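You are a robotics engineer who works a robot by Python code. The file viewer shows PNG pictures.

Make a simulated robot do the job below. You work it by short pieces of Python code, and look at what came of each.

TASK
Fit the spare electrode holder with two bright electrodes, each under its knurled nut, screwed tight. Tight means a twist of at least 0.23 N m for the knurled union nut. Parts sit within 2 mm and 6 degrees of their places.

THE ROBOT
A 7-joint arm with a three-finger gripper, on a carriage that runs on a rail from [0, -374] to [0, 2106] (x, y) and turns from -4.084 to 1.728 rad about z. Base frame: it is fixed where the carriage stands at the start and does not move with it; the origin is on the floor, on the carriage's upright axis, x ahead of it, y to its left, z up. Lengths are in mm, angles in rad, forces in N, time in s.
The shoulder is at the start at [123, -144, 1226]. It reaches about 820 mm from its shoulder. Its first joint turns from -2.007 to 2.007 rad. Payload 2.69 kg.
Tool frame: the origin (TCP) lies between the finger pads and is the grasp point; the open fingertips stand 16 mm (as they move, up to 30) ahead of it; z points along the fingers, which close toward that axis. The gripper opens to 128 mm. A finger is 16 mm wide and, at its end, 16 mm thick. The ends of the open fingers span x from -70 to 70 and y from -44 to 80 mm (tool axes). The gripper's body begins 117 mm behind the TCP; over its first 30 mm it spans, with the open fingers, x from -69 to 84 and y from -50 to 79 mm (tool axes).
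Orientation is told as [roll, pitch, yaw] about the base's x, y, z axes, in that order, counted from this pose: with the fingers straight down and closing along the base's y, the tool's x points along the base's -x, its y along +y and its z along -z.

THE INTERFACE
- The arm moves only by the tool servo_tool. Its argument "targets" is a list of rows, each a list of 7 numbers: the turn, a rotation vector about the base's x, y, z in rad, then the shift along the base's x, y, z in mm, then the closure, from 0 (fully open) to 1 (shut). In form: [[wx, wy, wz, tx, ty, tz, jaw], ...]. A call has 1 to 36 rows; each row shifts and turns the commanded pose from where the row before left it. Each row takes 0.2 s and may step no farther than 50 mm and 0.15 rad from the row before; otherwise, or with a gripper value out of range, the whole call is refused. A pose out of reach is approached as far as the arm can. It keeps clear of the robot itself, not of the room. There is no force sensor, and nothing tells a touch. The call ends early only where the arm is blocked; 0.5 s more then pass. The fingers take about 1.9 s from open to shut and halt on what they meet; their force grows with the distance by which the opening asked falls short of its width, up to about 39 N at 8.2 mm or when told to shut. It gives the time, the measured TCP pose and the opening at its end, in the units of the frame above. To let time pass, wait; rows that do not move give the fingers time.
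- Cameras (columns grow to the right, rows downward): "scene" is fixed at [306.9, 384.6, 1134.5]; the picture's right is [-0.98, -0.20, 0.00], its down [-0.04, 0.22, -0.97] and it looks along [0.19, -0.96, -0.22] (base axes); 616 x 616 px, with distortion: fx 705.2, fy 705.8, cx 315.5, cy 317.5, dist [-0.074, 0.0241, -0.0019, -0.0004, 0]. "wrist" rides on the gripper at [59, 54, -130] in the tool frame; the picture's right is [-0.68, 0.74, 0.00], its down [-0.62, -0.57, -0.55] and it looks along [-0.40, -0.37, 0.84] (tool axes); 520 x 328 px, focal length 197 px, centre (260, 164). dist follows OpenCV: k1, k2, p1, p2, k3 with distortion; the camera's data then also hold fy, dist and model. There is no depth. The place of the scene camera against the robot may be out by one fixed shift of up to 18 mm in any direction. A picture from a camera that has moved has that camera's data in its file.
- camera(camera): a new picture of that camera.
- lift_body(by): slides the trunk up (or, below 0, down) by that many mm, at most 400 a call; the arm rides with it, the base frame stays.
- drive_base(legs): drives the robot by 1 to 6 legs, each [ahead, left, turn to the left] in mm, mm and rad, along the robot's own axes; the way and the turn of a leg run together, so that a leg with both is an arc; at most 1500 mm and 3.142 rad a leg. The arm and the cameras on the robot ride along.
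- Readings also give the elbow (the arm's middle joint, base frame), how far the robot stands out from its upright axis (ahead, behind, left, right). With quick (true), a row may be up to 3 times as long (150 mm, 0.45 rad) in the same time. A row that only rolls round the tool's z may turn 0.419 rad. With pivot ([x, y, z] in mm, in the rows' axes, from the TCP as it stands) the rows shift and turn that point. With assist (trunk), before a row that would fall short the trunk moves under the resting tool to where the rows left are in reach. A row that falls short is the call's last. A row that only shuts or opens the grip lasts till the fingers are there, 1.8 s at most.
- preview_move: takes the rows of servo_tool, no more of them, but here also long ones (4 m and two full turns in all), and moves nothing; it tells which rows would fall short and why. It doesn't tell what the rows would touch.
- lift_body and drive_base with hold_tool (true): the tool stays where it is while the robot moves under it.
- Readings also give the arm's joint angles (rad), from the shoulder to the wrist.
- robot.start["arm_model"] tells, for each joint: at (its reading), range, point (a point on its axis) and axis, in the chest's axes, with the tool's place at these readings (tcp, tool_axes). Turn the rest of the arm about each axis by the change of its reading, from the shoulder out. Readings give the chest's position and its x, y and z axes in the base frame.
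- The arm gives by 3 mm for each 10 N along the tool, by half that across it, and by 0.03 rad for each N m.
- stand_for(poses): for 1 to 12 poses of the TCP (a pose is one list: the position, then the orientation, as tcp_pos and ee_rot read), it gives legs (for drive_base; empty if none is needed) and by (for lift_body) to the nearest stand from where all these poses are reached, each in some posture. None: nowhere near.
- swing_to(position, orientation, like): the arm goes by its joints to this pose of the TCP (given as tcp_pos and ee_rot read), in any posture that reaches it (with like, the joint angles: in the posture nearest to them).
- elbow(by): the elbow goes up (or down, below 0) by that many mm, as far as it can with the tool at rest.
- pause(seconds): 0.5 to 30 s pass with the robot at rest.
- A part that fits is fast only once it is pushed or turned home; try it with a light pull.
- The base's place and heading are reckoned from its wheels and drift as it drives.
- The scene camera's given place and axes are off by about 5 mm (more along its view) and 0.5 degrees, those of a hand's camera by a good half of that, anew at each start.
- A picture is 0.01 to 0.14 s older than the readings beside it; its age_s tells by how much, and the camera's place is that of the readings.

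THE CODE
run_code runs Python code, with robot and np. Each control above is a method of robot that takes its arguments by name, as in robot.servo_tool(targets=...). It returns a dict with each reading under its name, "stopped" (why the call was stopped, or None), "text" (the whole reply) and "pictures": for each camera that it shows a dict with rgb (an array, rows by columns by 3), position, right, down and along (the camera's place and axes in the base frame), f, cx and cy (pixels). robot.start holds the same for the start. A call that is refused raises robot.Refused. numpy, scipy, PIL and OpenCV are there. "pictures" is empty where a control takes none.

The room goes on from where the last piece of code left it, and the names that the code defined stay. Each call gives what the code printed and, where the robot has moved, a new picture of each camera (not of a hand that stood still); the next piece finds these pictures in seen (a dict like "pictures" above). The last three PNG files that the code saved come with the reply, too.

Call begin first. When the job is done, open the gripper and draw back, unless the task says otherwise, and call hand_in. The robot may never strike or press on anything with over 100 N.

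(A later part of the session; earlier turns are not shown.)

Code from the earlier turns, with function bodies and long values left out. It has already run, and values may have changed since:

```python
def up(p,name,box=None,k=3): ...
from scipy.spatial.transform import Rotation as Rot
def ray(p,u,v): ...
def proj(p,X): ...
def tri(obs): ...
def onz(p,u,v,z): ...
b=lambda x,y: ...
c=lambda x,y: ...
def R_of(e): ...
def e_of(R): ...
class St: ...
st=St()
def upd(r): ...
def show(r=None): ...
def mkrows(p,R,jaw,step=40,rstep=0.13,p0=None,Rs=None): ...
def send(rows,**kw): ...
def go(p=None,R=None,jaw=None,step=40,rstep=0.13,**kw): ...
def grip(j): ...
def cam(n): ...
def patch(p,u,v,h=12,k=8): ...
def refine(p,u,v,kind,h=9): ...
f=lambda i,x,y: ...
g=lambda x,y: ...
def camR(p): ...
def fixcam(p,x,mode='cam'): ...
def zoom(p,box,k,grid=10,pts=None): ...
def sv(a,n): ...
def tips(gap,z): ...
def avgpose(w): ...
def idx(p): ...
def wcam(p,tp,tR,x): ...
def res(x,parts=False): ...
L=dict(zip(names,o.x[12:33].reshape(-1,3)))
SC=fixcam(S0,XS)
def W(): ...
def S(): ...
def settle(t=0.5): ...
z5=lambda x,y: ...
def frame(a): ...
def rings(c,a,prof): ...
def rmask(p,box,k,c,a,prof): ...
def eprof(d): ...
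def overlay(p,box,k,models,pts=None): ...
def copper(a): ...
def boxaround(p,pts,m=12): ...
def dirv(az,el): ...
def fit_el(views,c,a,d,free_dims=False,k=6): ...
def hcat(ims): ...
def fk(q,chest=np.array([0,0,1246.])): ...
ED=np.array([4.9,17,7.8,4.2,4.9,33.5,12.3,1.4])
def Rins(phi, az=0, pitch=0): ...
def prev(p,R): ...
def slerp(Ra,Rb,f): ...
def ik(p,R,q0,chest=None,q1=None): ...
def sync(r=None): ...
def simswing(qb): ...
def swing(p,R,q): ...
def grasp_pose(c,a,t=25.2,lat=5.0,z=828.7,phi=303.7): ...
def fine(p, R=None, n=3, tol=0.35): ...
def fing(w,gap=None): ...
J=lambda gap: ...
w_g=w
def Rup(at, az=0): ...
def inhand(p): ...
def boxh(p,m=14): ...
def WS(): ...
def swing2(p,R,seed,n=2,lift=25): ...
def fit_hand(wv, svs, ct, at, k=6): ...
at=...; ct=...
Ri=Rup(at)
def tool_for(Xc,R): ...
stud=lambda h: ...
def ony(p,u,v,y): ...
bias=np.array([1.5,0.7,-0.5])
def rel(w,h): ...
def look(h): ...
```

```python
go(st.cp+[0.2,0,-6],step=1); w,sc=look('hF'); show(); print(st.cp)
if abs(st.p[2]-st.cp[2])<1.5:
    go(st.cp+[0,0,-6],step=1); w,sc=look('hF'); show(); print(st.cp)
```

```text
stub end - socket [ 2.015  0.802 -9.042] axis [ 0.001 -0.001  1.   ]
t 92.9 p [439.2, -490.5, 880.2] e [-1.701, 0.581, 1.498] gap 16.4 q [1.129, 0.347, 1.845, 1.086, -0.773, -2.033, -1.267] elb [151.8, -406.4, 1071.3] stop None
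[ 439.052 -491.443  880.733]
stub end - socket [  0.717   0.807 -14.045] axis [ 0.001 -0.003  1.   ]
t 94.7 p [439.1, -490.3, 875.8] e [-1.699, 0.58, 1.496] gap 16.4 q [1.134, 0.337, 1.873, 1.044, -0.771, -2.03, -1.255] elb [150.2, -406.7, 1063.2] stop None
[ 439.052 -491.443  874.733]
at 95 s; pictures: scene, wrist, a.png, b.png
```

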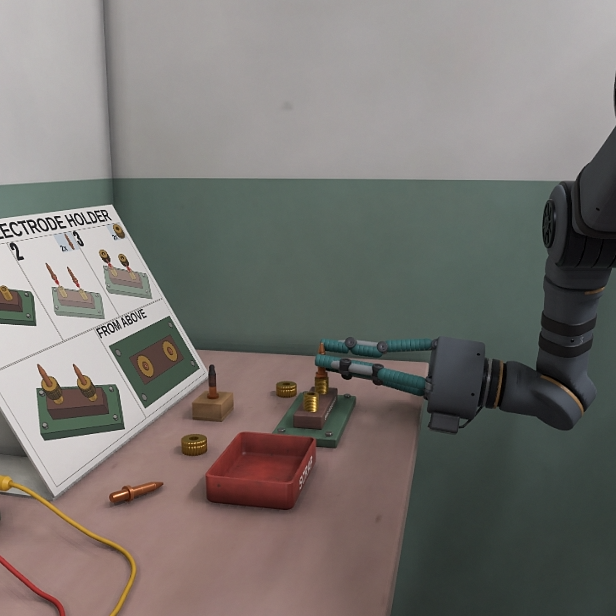

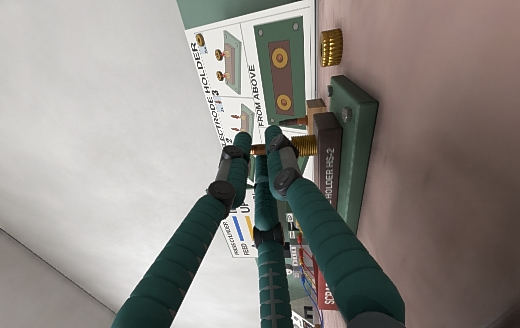

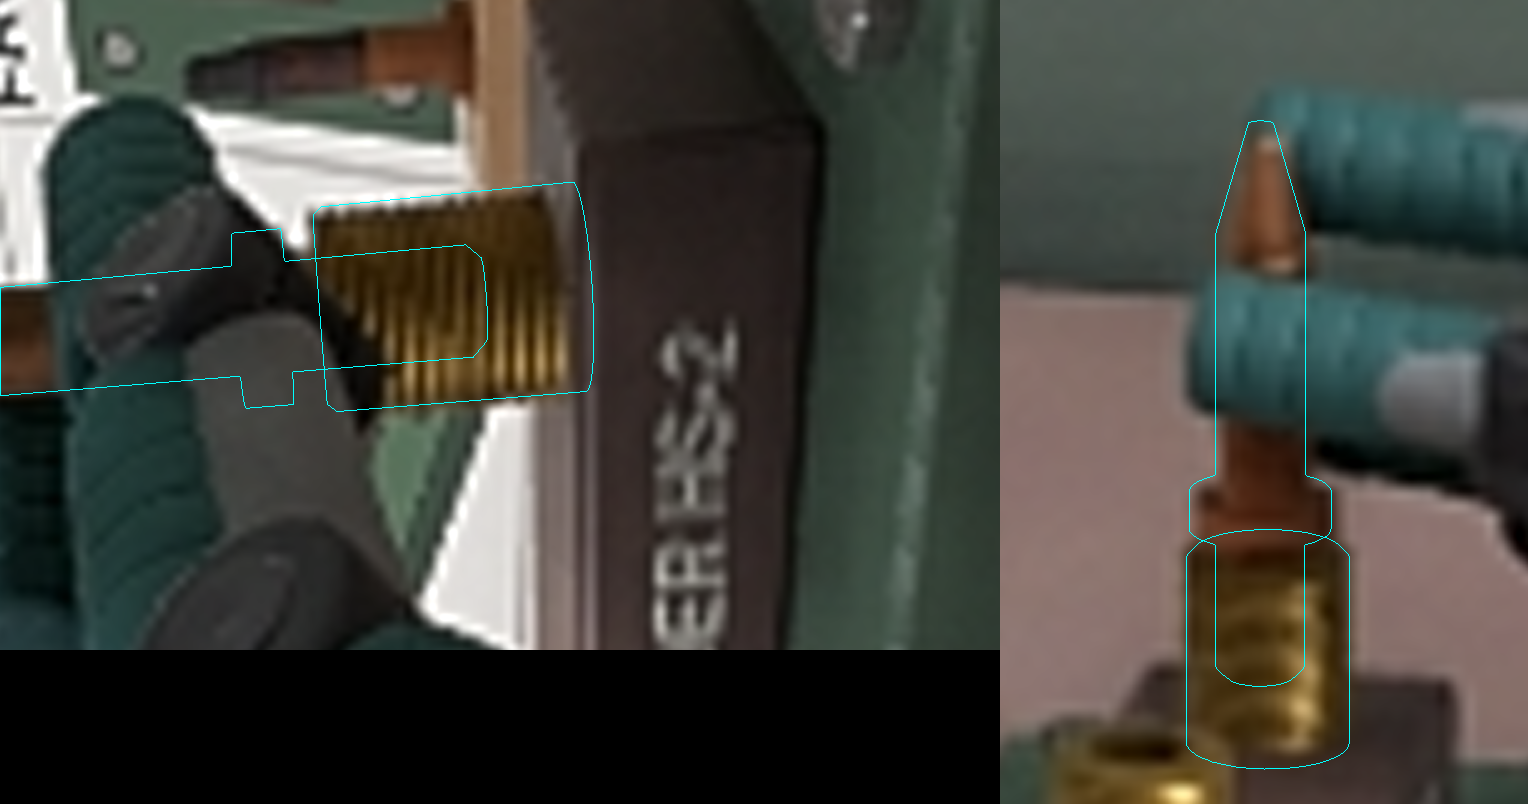

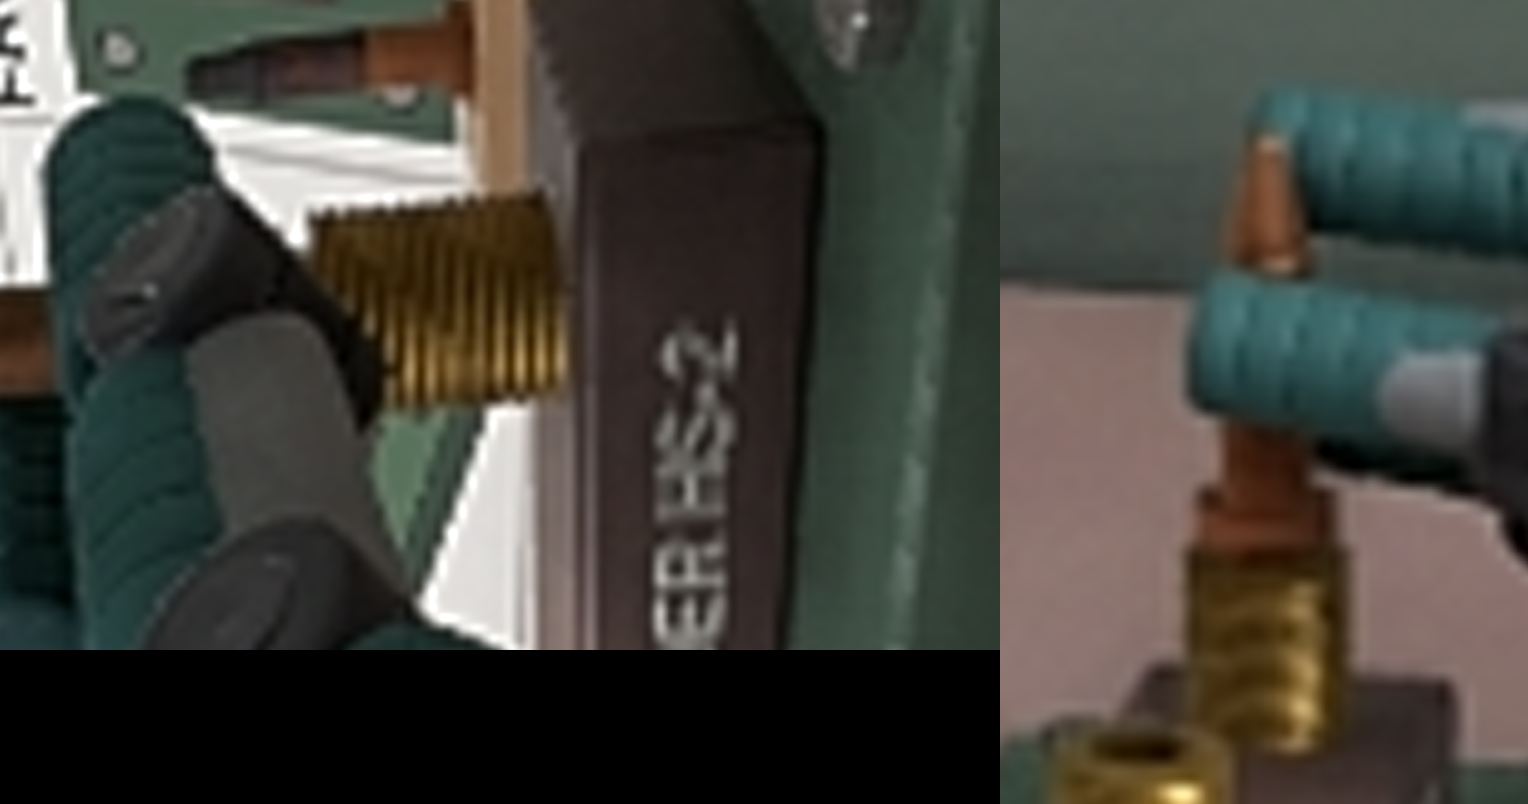

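```python
go(st.cp+[0,0,-3],step=1); w,sc=look('hF'); show(); print(st.cp)
z1=zoom(sc,(300,335,345,400),10)
go(st.cp+[0,0,1],jaw=J(17)); 
send([[0,0,0,0,-0.31,1.1,J(g_)] for g_ in (20,22.5,25,27.5)]); settle(); show()
z2=zoom(S(),(300,335,345,400),10)
go(st.cp+[-22,0,3],step=6); go(st.cp+[0,0,45],step=20); w,sc=WS(); show()
el=lambda h:(L[h],np.array([0,0,1.]),eprof(ED)[2:])
sv(hcat([z1,z2,overlay(sc,(300,335,345,400),10,[el('hF')])]),'a.png')
sv(overlay(w,boxaround(w,[L['hF']+[0,0,48],L['hF']-[0,0,22]],20),9,[el('hF')]),'b.png')
```

```text
stub end - socket [  0.907   1.15  -16.923] axis [-0.002 -0.     1.   ]
t 96.0 p [438.9, -491.1, 873.1] e [-1.704, 0.582, 1.499] gap 16.4 q [1.14, 0.332, 1.887, 1.021, -0.768, -2.032, -1.246] elb [149.9, -402.7, 1059.3] stop None
[ 439.052 -491.443  871.733]
t 98.9 p [439.2, -493.1, 876.6] e [-1.704, 0.582, 1.497] gap 27.4 q [1.136, 0.337, 1.868, 1.045, -0.77, -2.033, -1.25] elb [151.9, -405.8, 1066.2] stop None
t 101.5 p [417.1, -493.7, 924.2] e [-1.702, 0.583, 1.495] gap 27.4 q [1.121, 0.421, 1.67, 1.325, -0.827, -2.061, -1.314] elb [136.9, -421.3, 1119.9] stop None
at 102 s; pictures: scene, wrist, a.png, b.png
```

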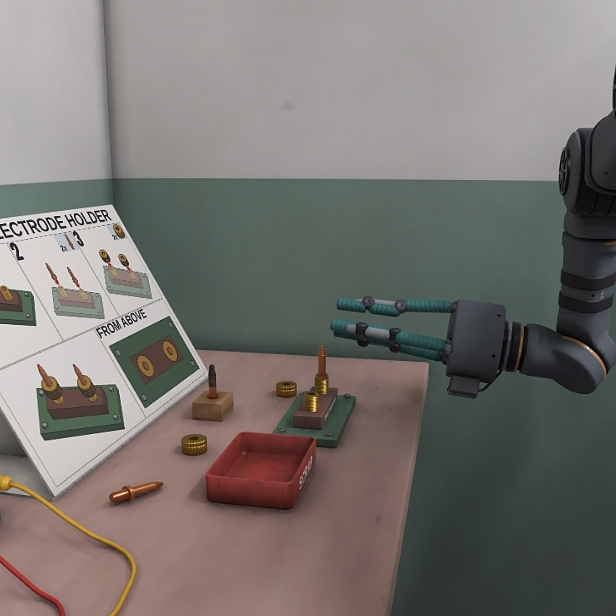

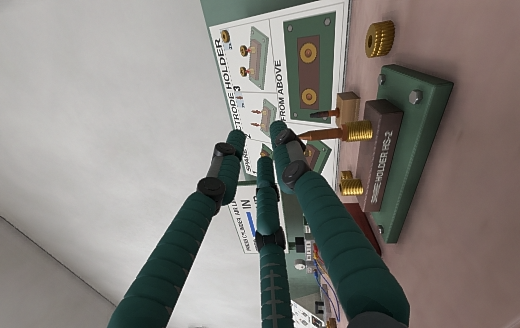

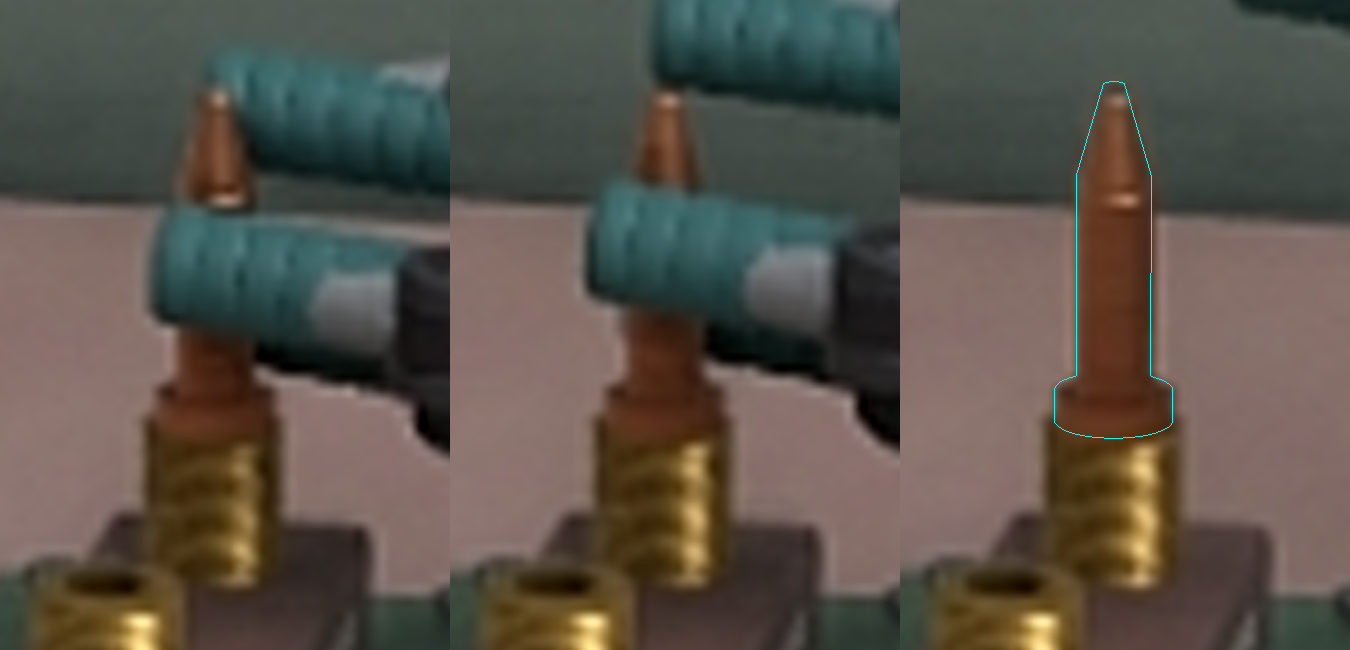

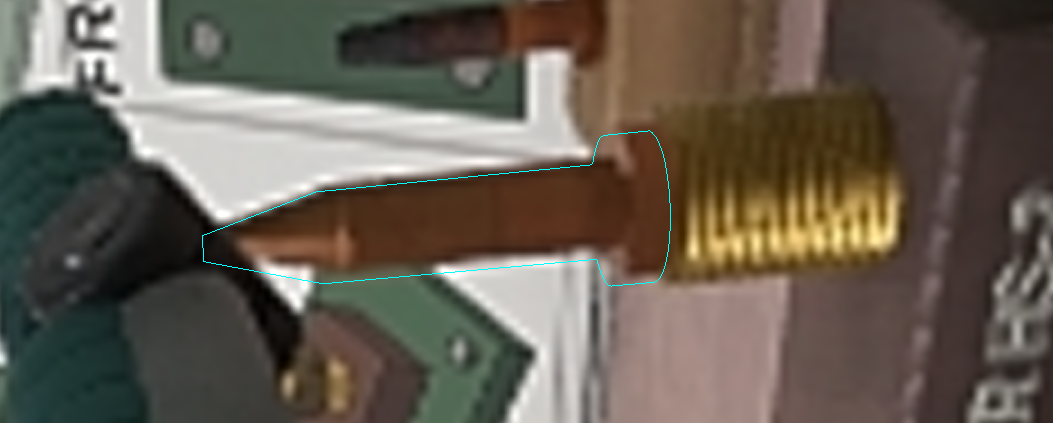

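```python
go([430,-475,1010],Rins(300),rstep=0.06); show()
swing2([430,-340,1010],R_of([0,0,0.5]),[0.8,0,0.5,2.0,-0.2,0.8,-1.5])
tB,eB=np.array([581.6,-239.2,804]),np.array([610.7,-185.4,810.5]); aB=(tB-eB)/np.linalg.norm(tB-eB); cB=eB+16.5*aB
go([560,-230,960],R_of([0,0,0.3]),jaw=0.35); show()
EB=[]
for yaw in [0.7,-0.7]:
    go([590,-215,870],R_of([0,0,yaw]),step=25); w,sc=WS(); show(); EB.append(w)
ED=np.array([4.9,17,7.8,3.6,4.9,32.8,12.4,1.4])
cB,aB,_,ims=fit_el(EB+[SC],cB,aB,ED); print(cB,aB); sv(hcat(ims),'a.png')
```

```text
t 102.6 p [430.7, -474.4, 1010.2] e [-1.569, 0.524, 1.567] gap 27.4 q [1.031, 0.515, 1.251, 1.806, -0.929, -1.906, -1.398] elb [148.9, -420.2, 1240.8] stop None
mid [ 448.562 -520.99   985.1  ] [ 0.915  0.144  0.636  2.23  -0.272 -0.635 -1.627] 3.5451053589397813e-13
t 104.7 p [447.7, -521.4, 983.8] e [-0.775, 0.27, 1.09] gap 27.4 q [0.859, 0.232, 0.642, 2.224, -0.311, -0.644, -1.611] elb [253.4, -293.1, 1394.5] stop None
t 107.2 p [429.8, -340.6, 1011.3] e [-0.004, 0.0, 0.499] gap 27.4 q [0.789, -0.07, 0.44, 1.913, -0.244, 0.916, -1.459] elb [287.4, -212.8, 1426.3] stop None
t 108.8 p [558.7, -230.2, 958.2] e [0.002, 0.002, 0.299] gap 83.0 q [0.501, -0.094, 0.684, 1.702, -0.23, 0.885, -0.939] elb [387.6, -158.1, 1384.2] stop None
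t 110.5 p [589.3, -214.4, 869.1] e [0.0, 0.0, 0.704] gap 83.0 q [0.501, -0.157, 0.956, 1.587, -0.178, 0.695, -1.227] elb [437.3, -160.7, 1322.3] stop None
t 113.5 p [589.3, -216.0, 868.6] e [0.005, 0.002, -0.699] gap 83.0 q [0.328, 0.084, 0.953, 1.59, -0.169, 0.696, 0.101] elb [442.3, -151.1, 1324.4] stop None
[ 603.68  -200.453  808.634] [-0.475 -0.872 -0.119]
at 113 s; pictures: scene, wrist, a.png
```

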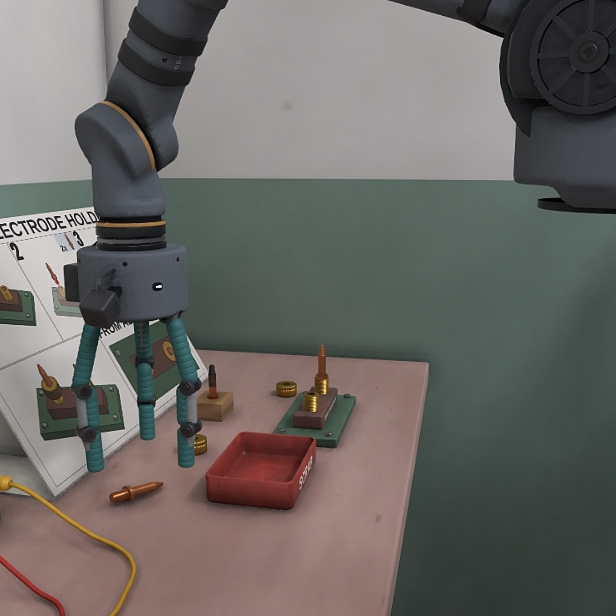

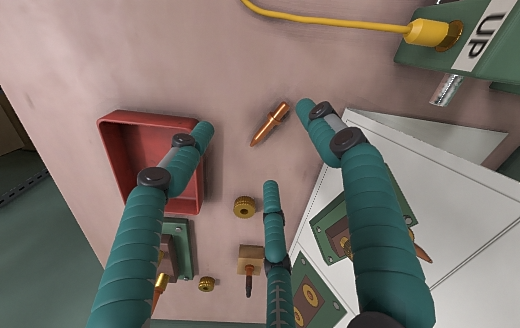

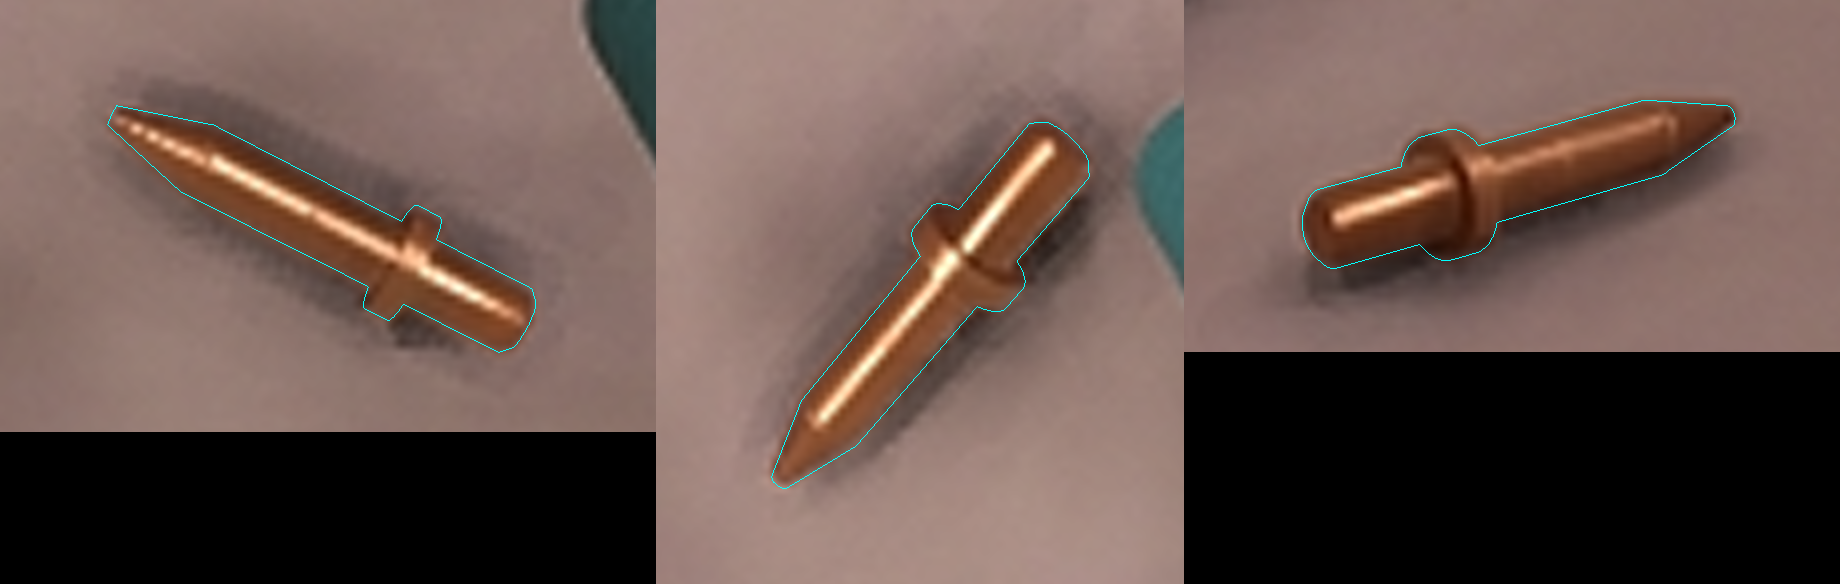

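```python
pg,Rg=grasp_pose(cB,aB,t=25.0,lat=4.6); print(pg,e_of(Rg))
go(pg+[0,0,35],Rg,jaw=0.71); settle(1.0)
errs=[]
for dz in (20,10,4):
    go(pg+[0,0,dz],Rg,step=8); w,sc=WS(); errs.append(w['tp']-st.cp); print(errs[-1],Rot.from_matrix(w['tR']@Rg.T).as_rotvec())
m=[(cB,aB,eprof(ED))]
sv(hcat([overlay(w,(210,90,320,200),8,m),overlay(sc,(90,430,200,540),8,m+fing(w))]),'a.png'); show()
```

```text
[ 587.625 -220.31   828.7  ] [0.    0.    0.089]
[ 0.216 -0.946  0.344] [ 0.003 -0.001 -0.   ]
[-0.275 -1.362  1.081] [ 0.003 -0.    -0.   ]
[-0.876 -0.323  1.077] [ 0.002 -0.001 -0.   ]
t 119.9 p [586.8, -220.9, 833.5] e [0.002, -0.001, 0.089] gap 36.8 q [0.428, -0.04, 1.051, 1.56, -0.154, 0.616, -0.637] elb [447.6, -165.2, 1297.3] stop None
at 120 s; pictures: scene, wrist, a.png
```

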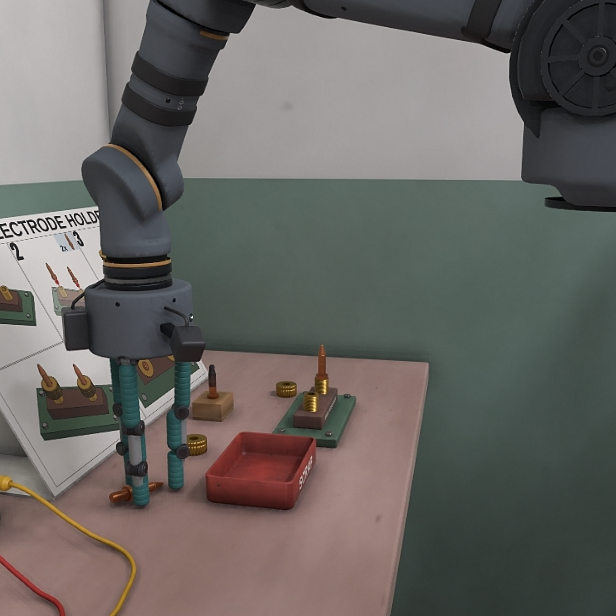

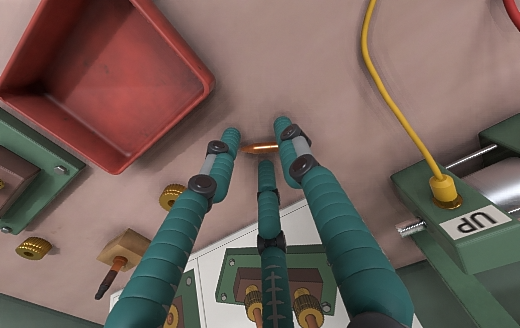

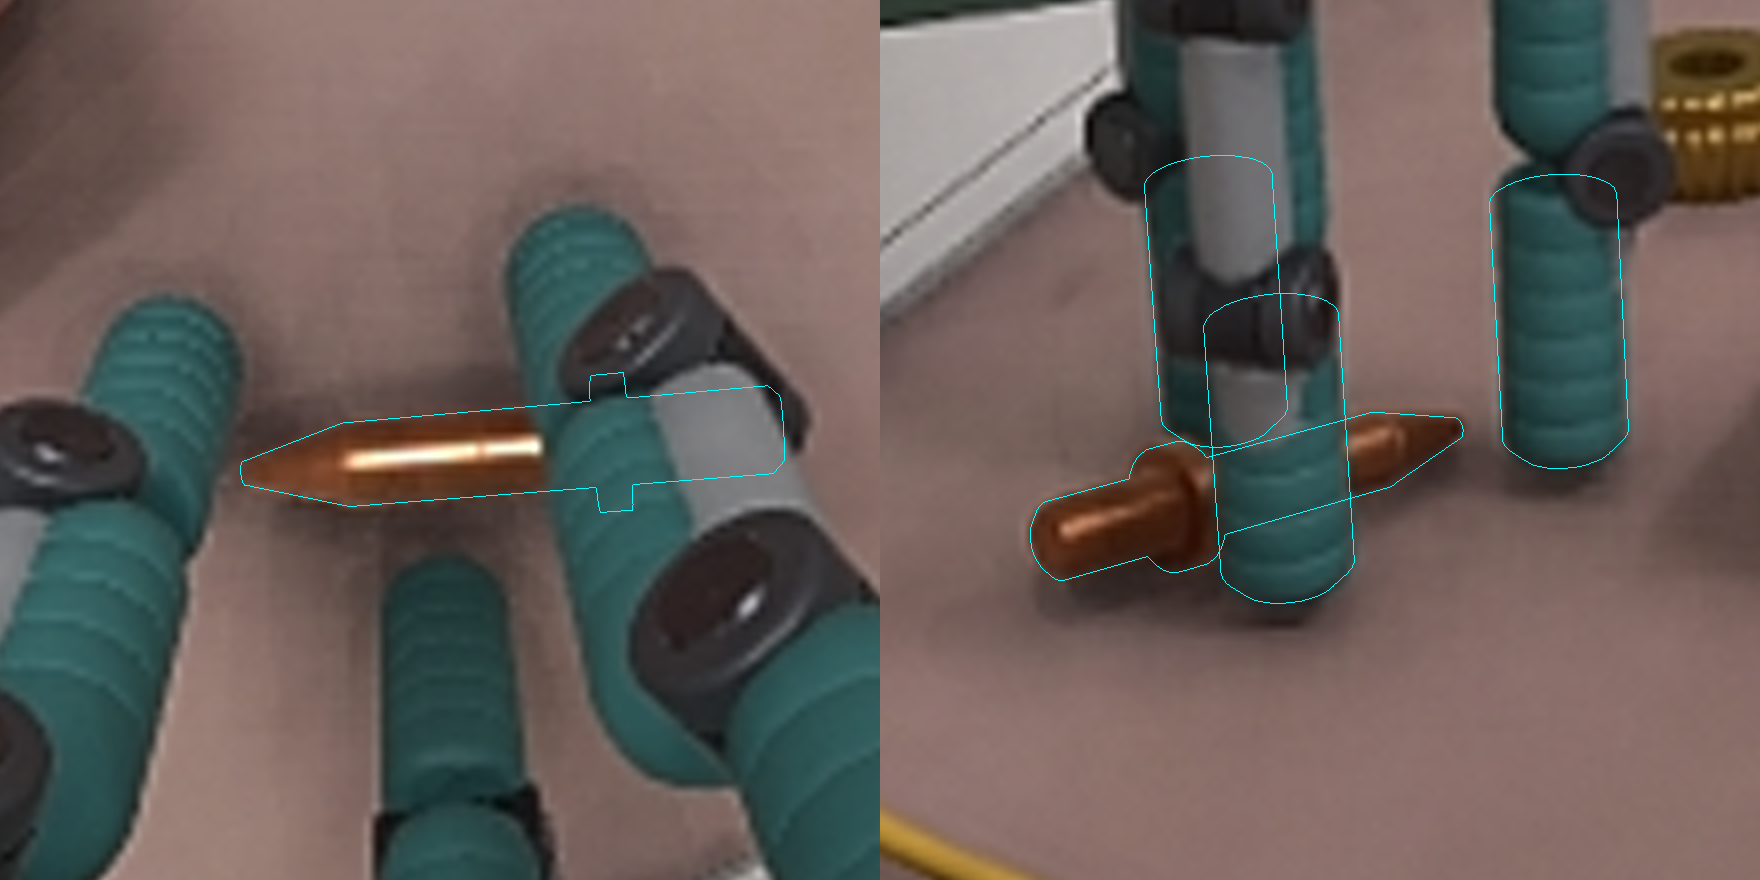

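```python
go(pg+[0.5,0.9,-1.0],Rg,step=1.5); settle(); show()
send([[0,0,0,0,0,0,J(g_)] for g_ in np.arange(33,12.9,-2)]); w_gB,sc=WS(); show()
go(st.cp+[0,0,12],step=4); w,sc=WS(); show()
sv(hcat([zoom(w_g,(215,110,325,180),5),zoom(w_gB,(215,110,325,180),5),zoom(w,(215,110,325,180),5)]),'a.png')
sv(zoom(sc,(95,440,195,520),8),'b.png')
```

```text
t 121.3 p [587.0, -220.6, 829.5] e [0.001, 0.0, 0.087] gap 36.8 q [0.424, -0.04, 1.063, 1.552, -0.157, 0.611, -0.628] elb [452.1, -162.8, 1293.4] stop None
t 125.7 p [588.2, -220.1, 829.2] e [0.0, 0.001, 0.089] gap 16.4 q [0.424, -0.04, 1.066, 1.553, -0.157, 0.607, -0.628] elb [452.1, -162.8, 1293.4] stop None
t 127.3 p [589.0, -220.2, 839.8] e [0.0, 0.001, 0.091] gap 16.4 q [0.424, -0.042, 1.035, 1.562, -0.162, 0.632, -0.637] elb [445.7, -163.2, 1302.0] stop None
at 127 s; pictures: scene, wrist, a.png, b.png
```

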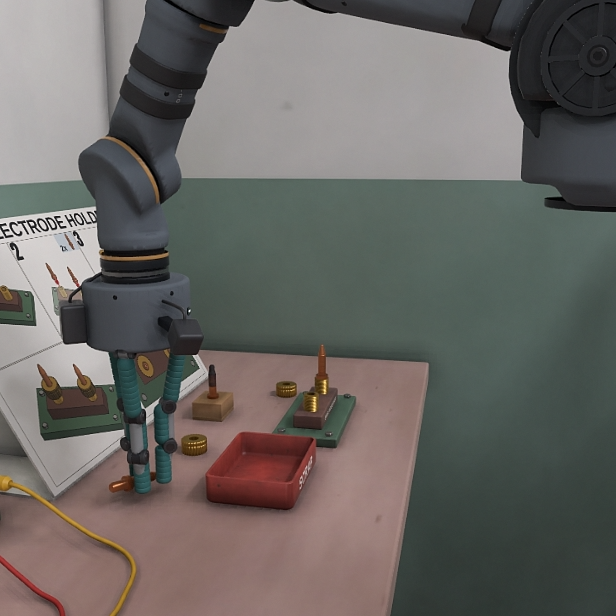

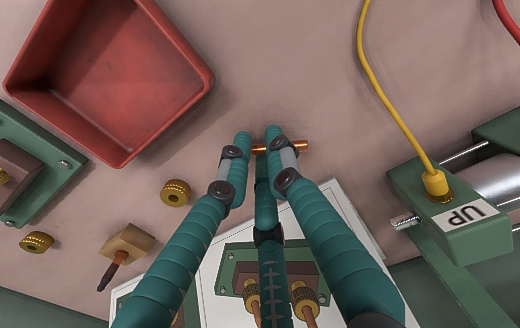

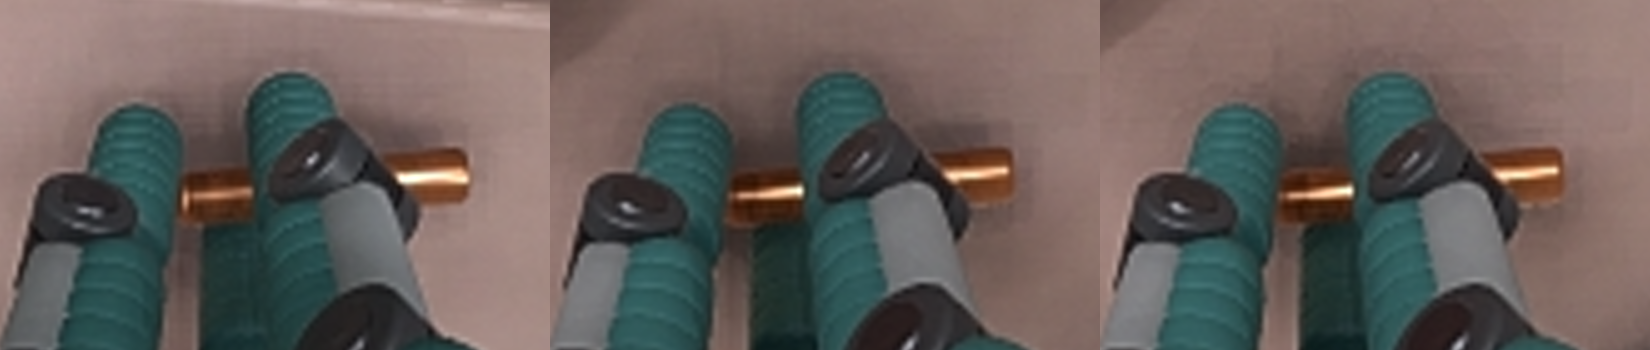

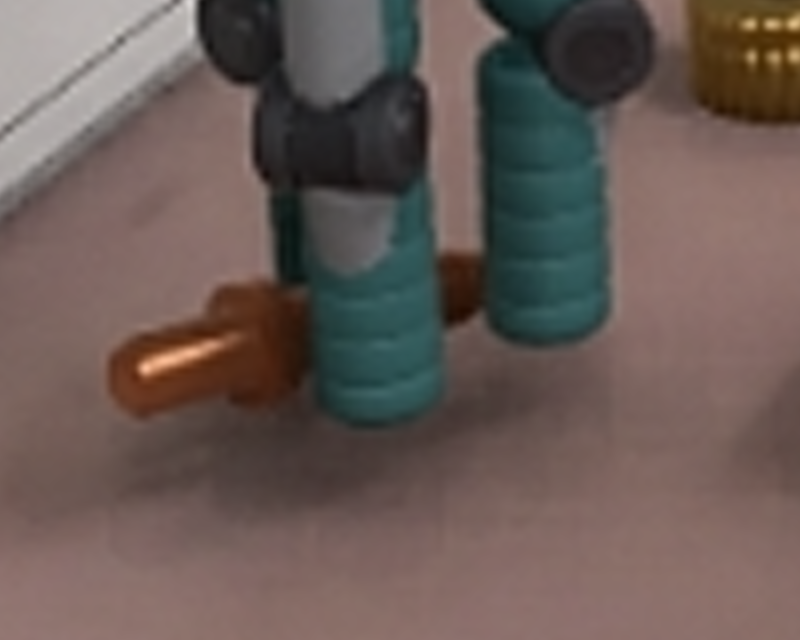

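```python
w_gB=w
go([570,-230,920]); go([420,-340,1020],R_of([0,0,0.8]),rstep=0.1); show()
swing2([437,-450,1020],Rins(300),[1.0,0.5,1.3,2,-0.9,-1.9,-1.6]); w,sc=WS()
for i in range(2): ct,at=fit_hand(w_gB,[sc],ct,at); print(ct,at)
Ri=Rup(at); print(prev(tool_for(L['hN']+[0,0,47],Ri),Ri),prev(tool_for(L['hN'],Ri),Ri))
sv(hcat([overlay(w,boxh(w),8,inhand(w)),overlay(sc,boxh(sc),8,inhand(sc))]),'a.png')
```

```text
t 130.3 p [420.9, -339.9, 1021.9] e [0.003, -0.005, 0.802] gap 16.4 q [0.827, -0.099, 0.403, 1.922, -0.248, 0.958, -1.789] elb [275.2, -212.5, 1434.7] stop None
mid [ 442.217 -506.28   995.95 ] [ 0.913  0.135  0.565  2.27  -0.313 -0.561 -1.797] 1.5260819202761484e-13
t 132.7 p [442.4, -506.6, 995.1] e [-0.695, 0.381, 1.246] gap 16.4 q [0.932, 0.106, 0.567, 2.276, -0.29, -0.574, -1.806] elb [249.7, -283.6, 1407.1] stop None
t 134.9 p [437.0, -449.9, 1019.9] e [-1.573, 0.526, 1.574] gap 16.4 q [1.044, 0.473, 1.194, 1.944, -0.902, -1.913, -1.475] elb [155.1, -413.3, 1251.3] stop None
[-16.849  18.452  20.387] [ 0.55  -0.829  0.099]
[-16.849  18.452  20.387] [ 0.55  -0.829  0.099]
every row is in reach every row is in reach
at 135 s; pictures: scene, wrist, a.png
```

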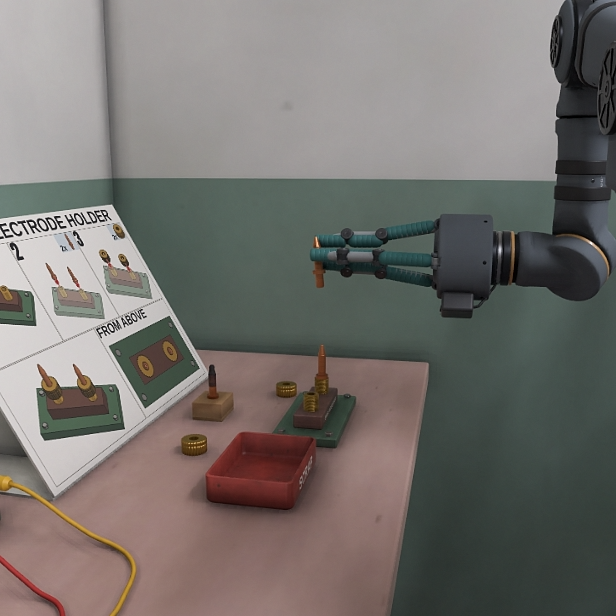

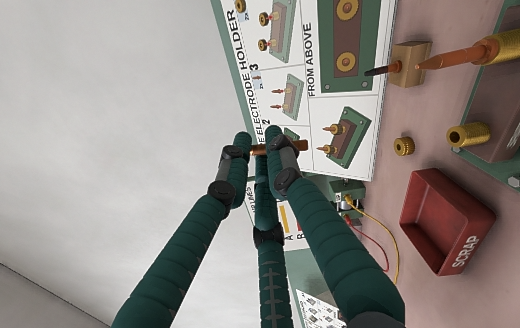

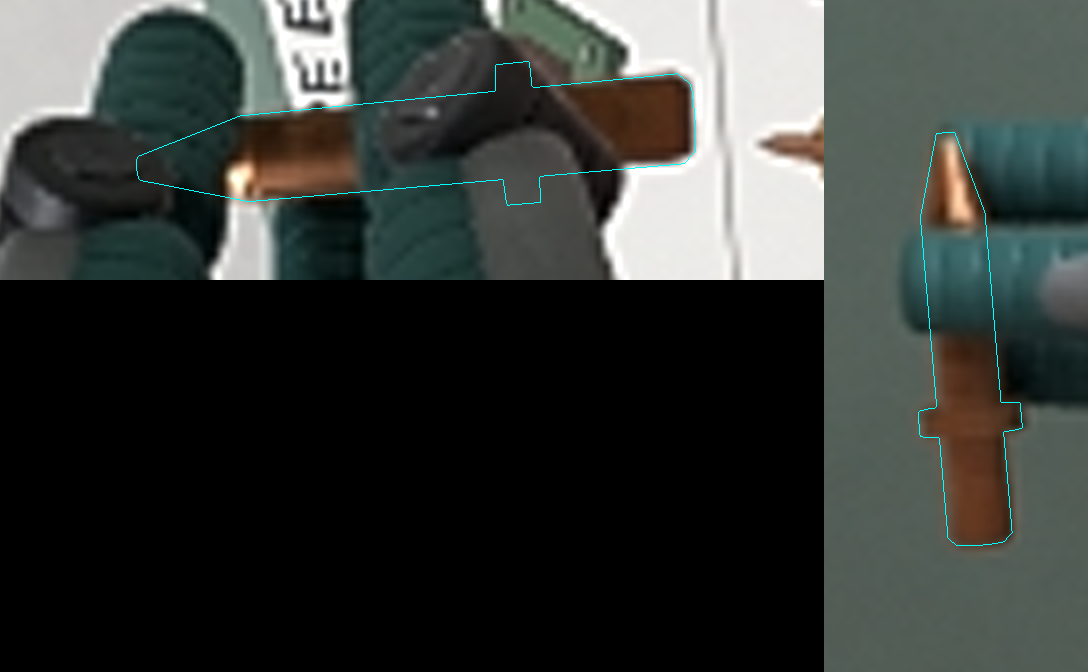

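```python
go(tool_for(L['hN']+[0,0,17+60],Ri),Ri,step=25,rstep=0.05); show()
go(tool_for(L['hN']+[0,0,17+15],Ri),Ri,step=15); w,sc=WS(); rel(w,'hN')
go(tool_for(L['hN']+[0,0,17+3],Ri),Ri,step=4); w,sc=look('hN'); show()
```

```text
t 136.6 p [440.2, -420.5, 948.8] e [-1.683, 0.581, 1.502] gap 16.4 q [1.019, 0.489, 1.522, 1.78, -0.82, -2.065, -1.62] elb [159.6, -423.0, 1159.3] stop None
stub end - socket [ 0.674  0.512 14.976] axis [ 0.002 -0.002  1.   ]
stub end - socket [ 0.686 -0.019  3.415] axis [ 0.003 -0.002  1.   ]
t 139.9 p [439.7, -423.3, 893.0] e [-1.688, 0.581, 1.504] gap 16.4 q [1.04, 0.456, 1.723, 1.531, -0.808, -2.065, -1.571] elb [160.2, -411.2, 1100.8] stop None
at 140 s; pictures: scene, wrist, a.png, b.png
```

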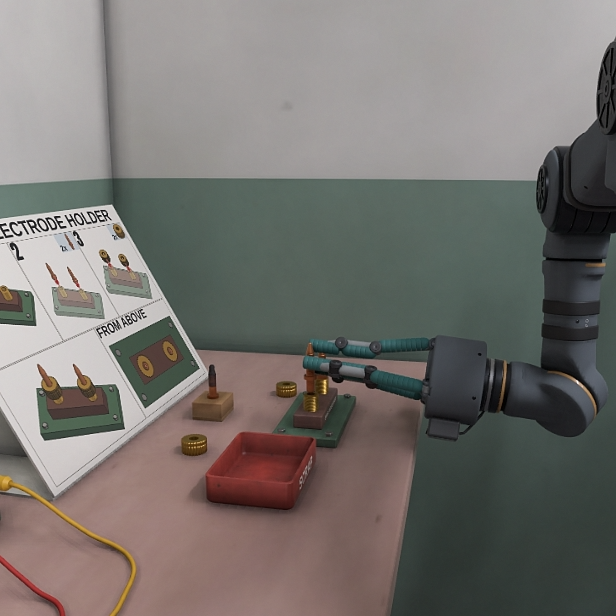

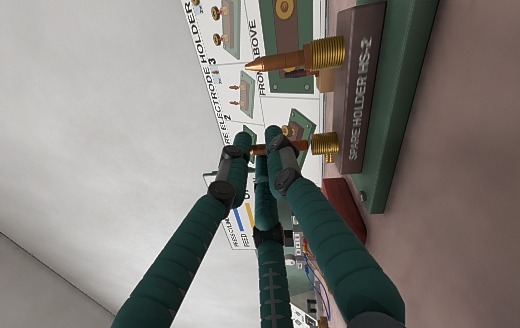

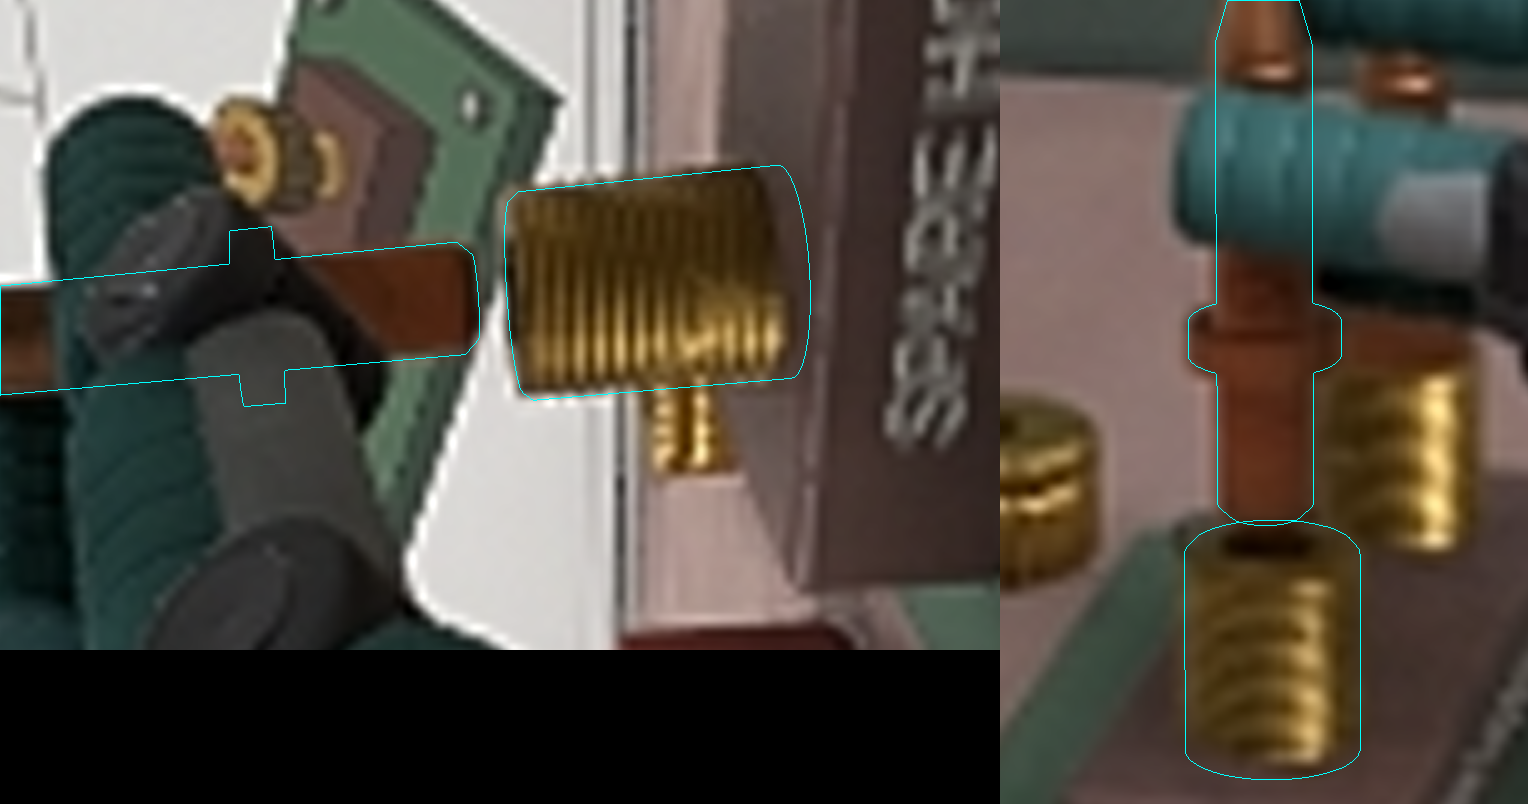

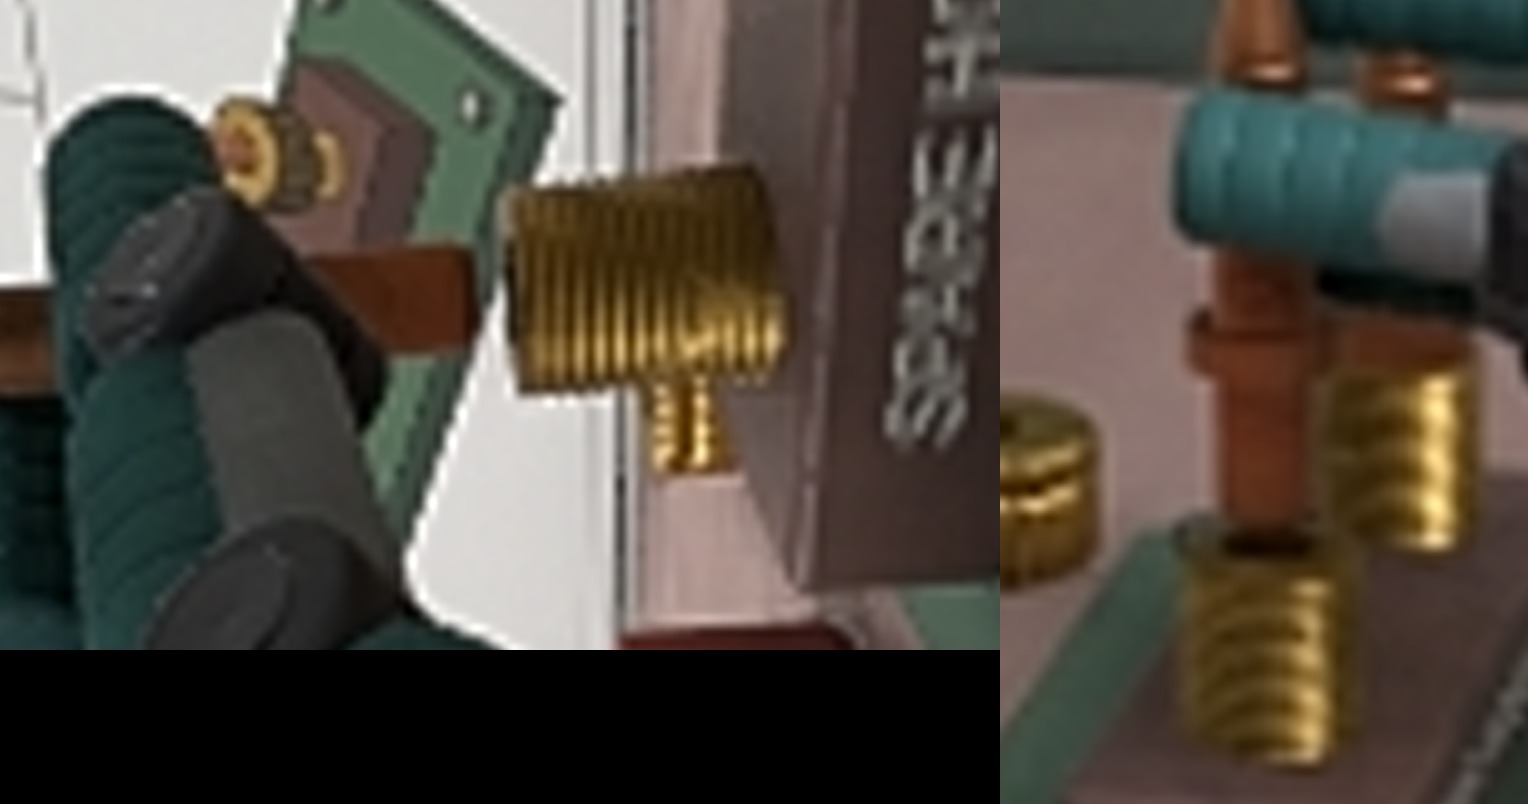

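```python
go(st.cp+[-0.25,-0.35,-1]); go(st.cp+[0,0,-5.5],step=1); w,sc=look('hN'); show(); print(st.cp)
```

```text
stub end - socket [-0.101 -0.671 -2.498] axis [ 0.003 -0.003  1.   ]
t 142.3 p [439.1, -423.2, 886.9] e [-1.686, 0.579, 1.506] gap 16.4 q [1.045, 0.45, 1.745, 1.496, -0.808, -2.063, -1.557] elb [162.2, -408.6, 1094.8] stop None
[ 438.951 -423.532  886.113]
at 142 s; pictures: scene, wrist, a.png, b.png
```

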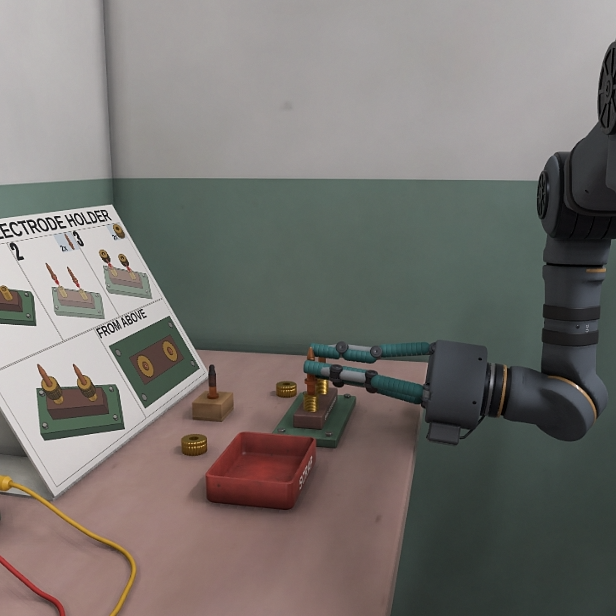

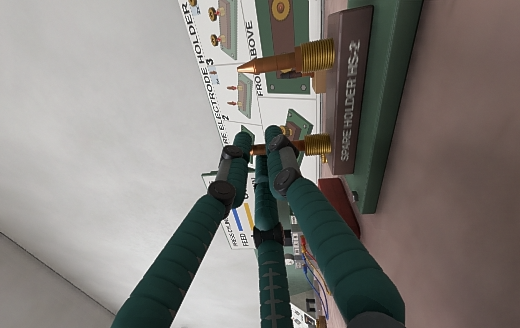

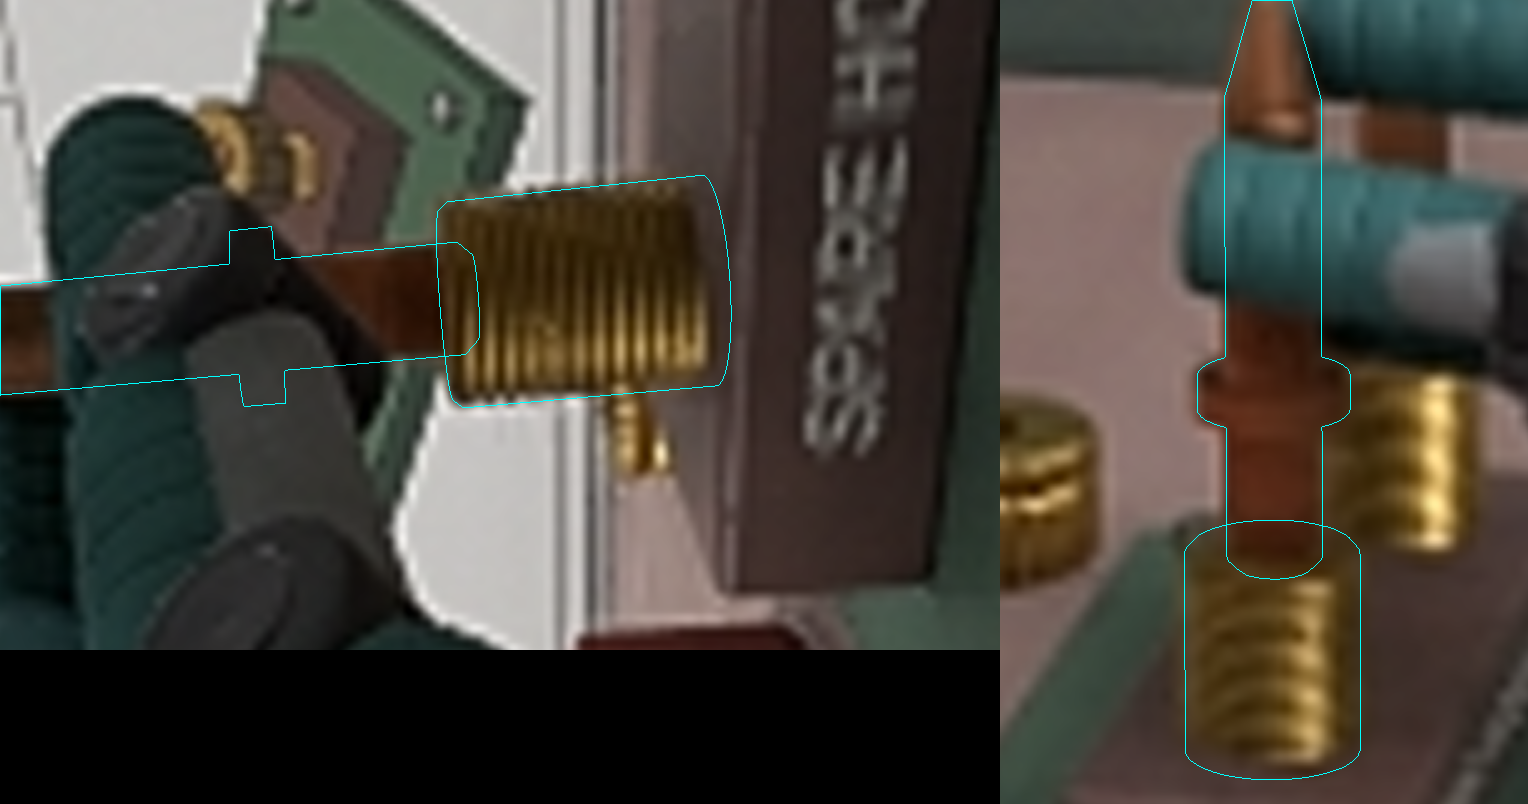

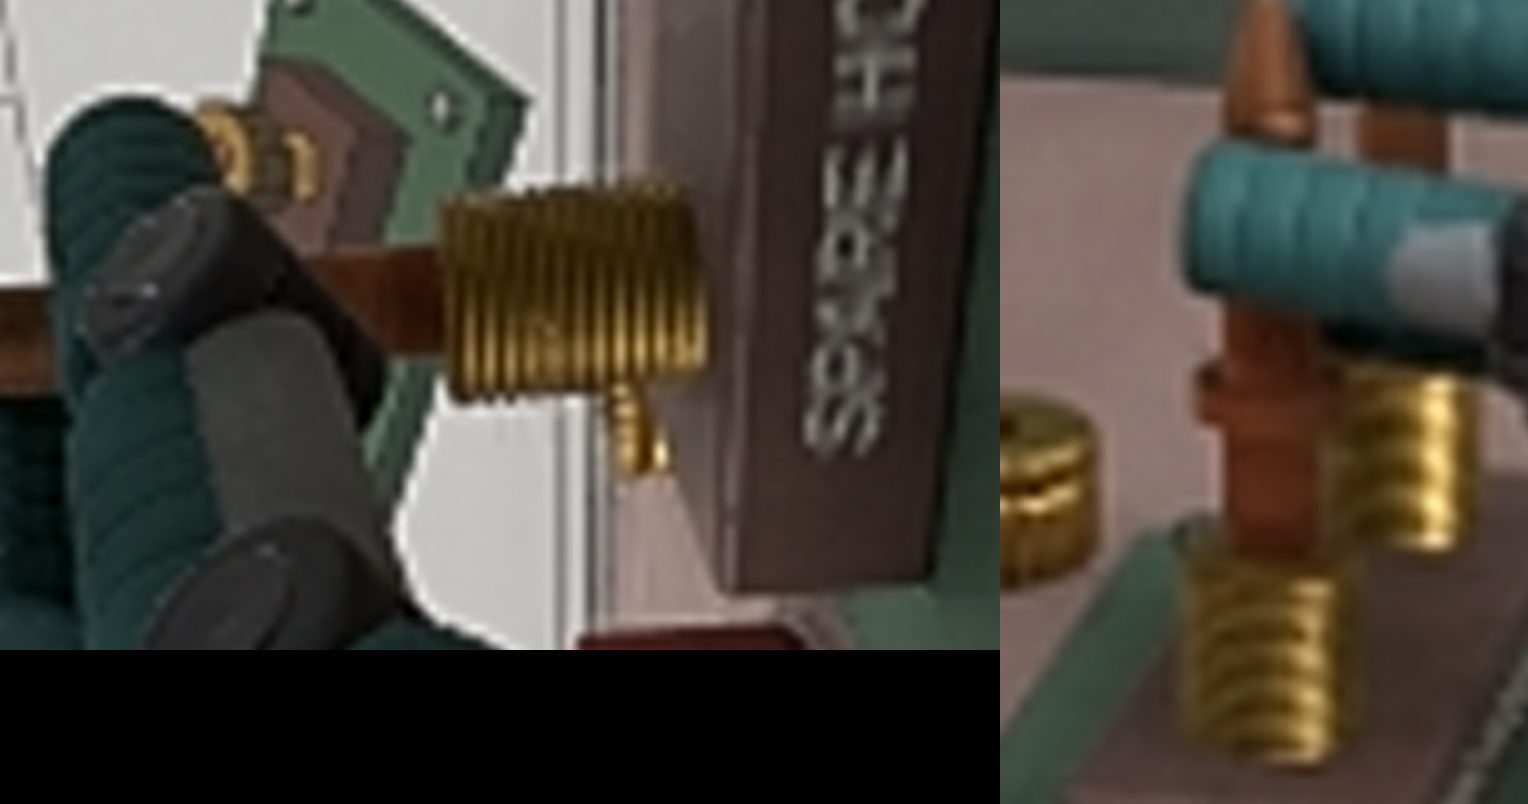

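```python
for dz in (6,5,4):
    go(st.cp+[0,0,-dz],step=1); w,sc=look('hN'); print(st.cp,w['tp'],st.last['finger_gap'],st.last['stopped'])
    if w['tp'][2]-st.cp[2]>2: break
```

```text
stub end - socket [ 0.565 -1.181 -8.714] axis [ 0.002 -0.003  1.   ]
[ 438.951 -423.532  880.113] [ 439.857 -424.441  880.943] 16.4 None
stub end - socket [  0.788  -0.605 -14.659] axis [ 0.002 -0.002  1.   ]
[ 438.951 -423.532  875.113] [ 440.08  -423.834  875.001] 16.4 None
stub end - socket [  0.349   0.022 -16.397] axis [-0. -0.  1.]
[ 438.951 -423.532  871.113] [ 439.535 -423.145  873.208] 16.4 None
at 148 s; pictures: scene, wrist, a.png, b.png
```

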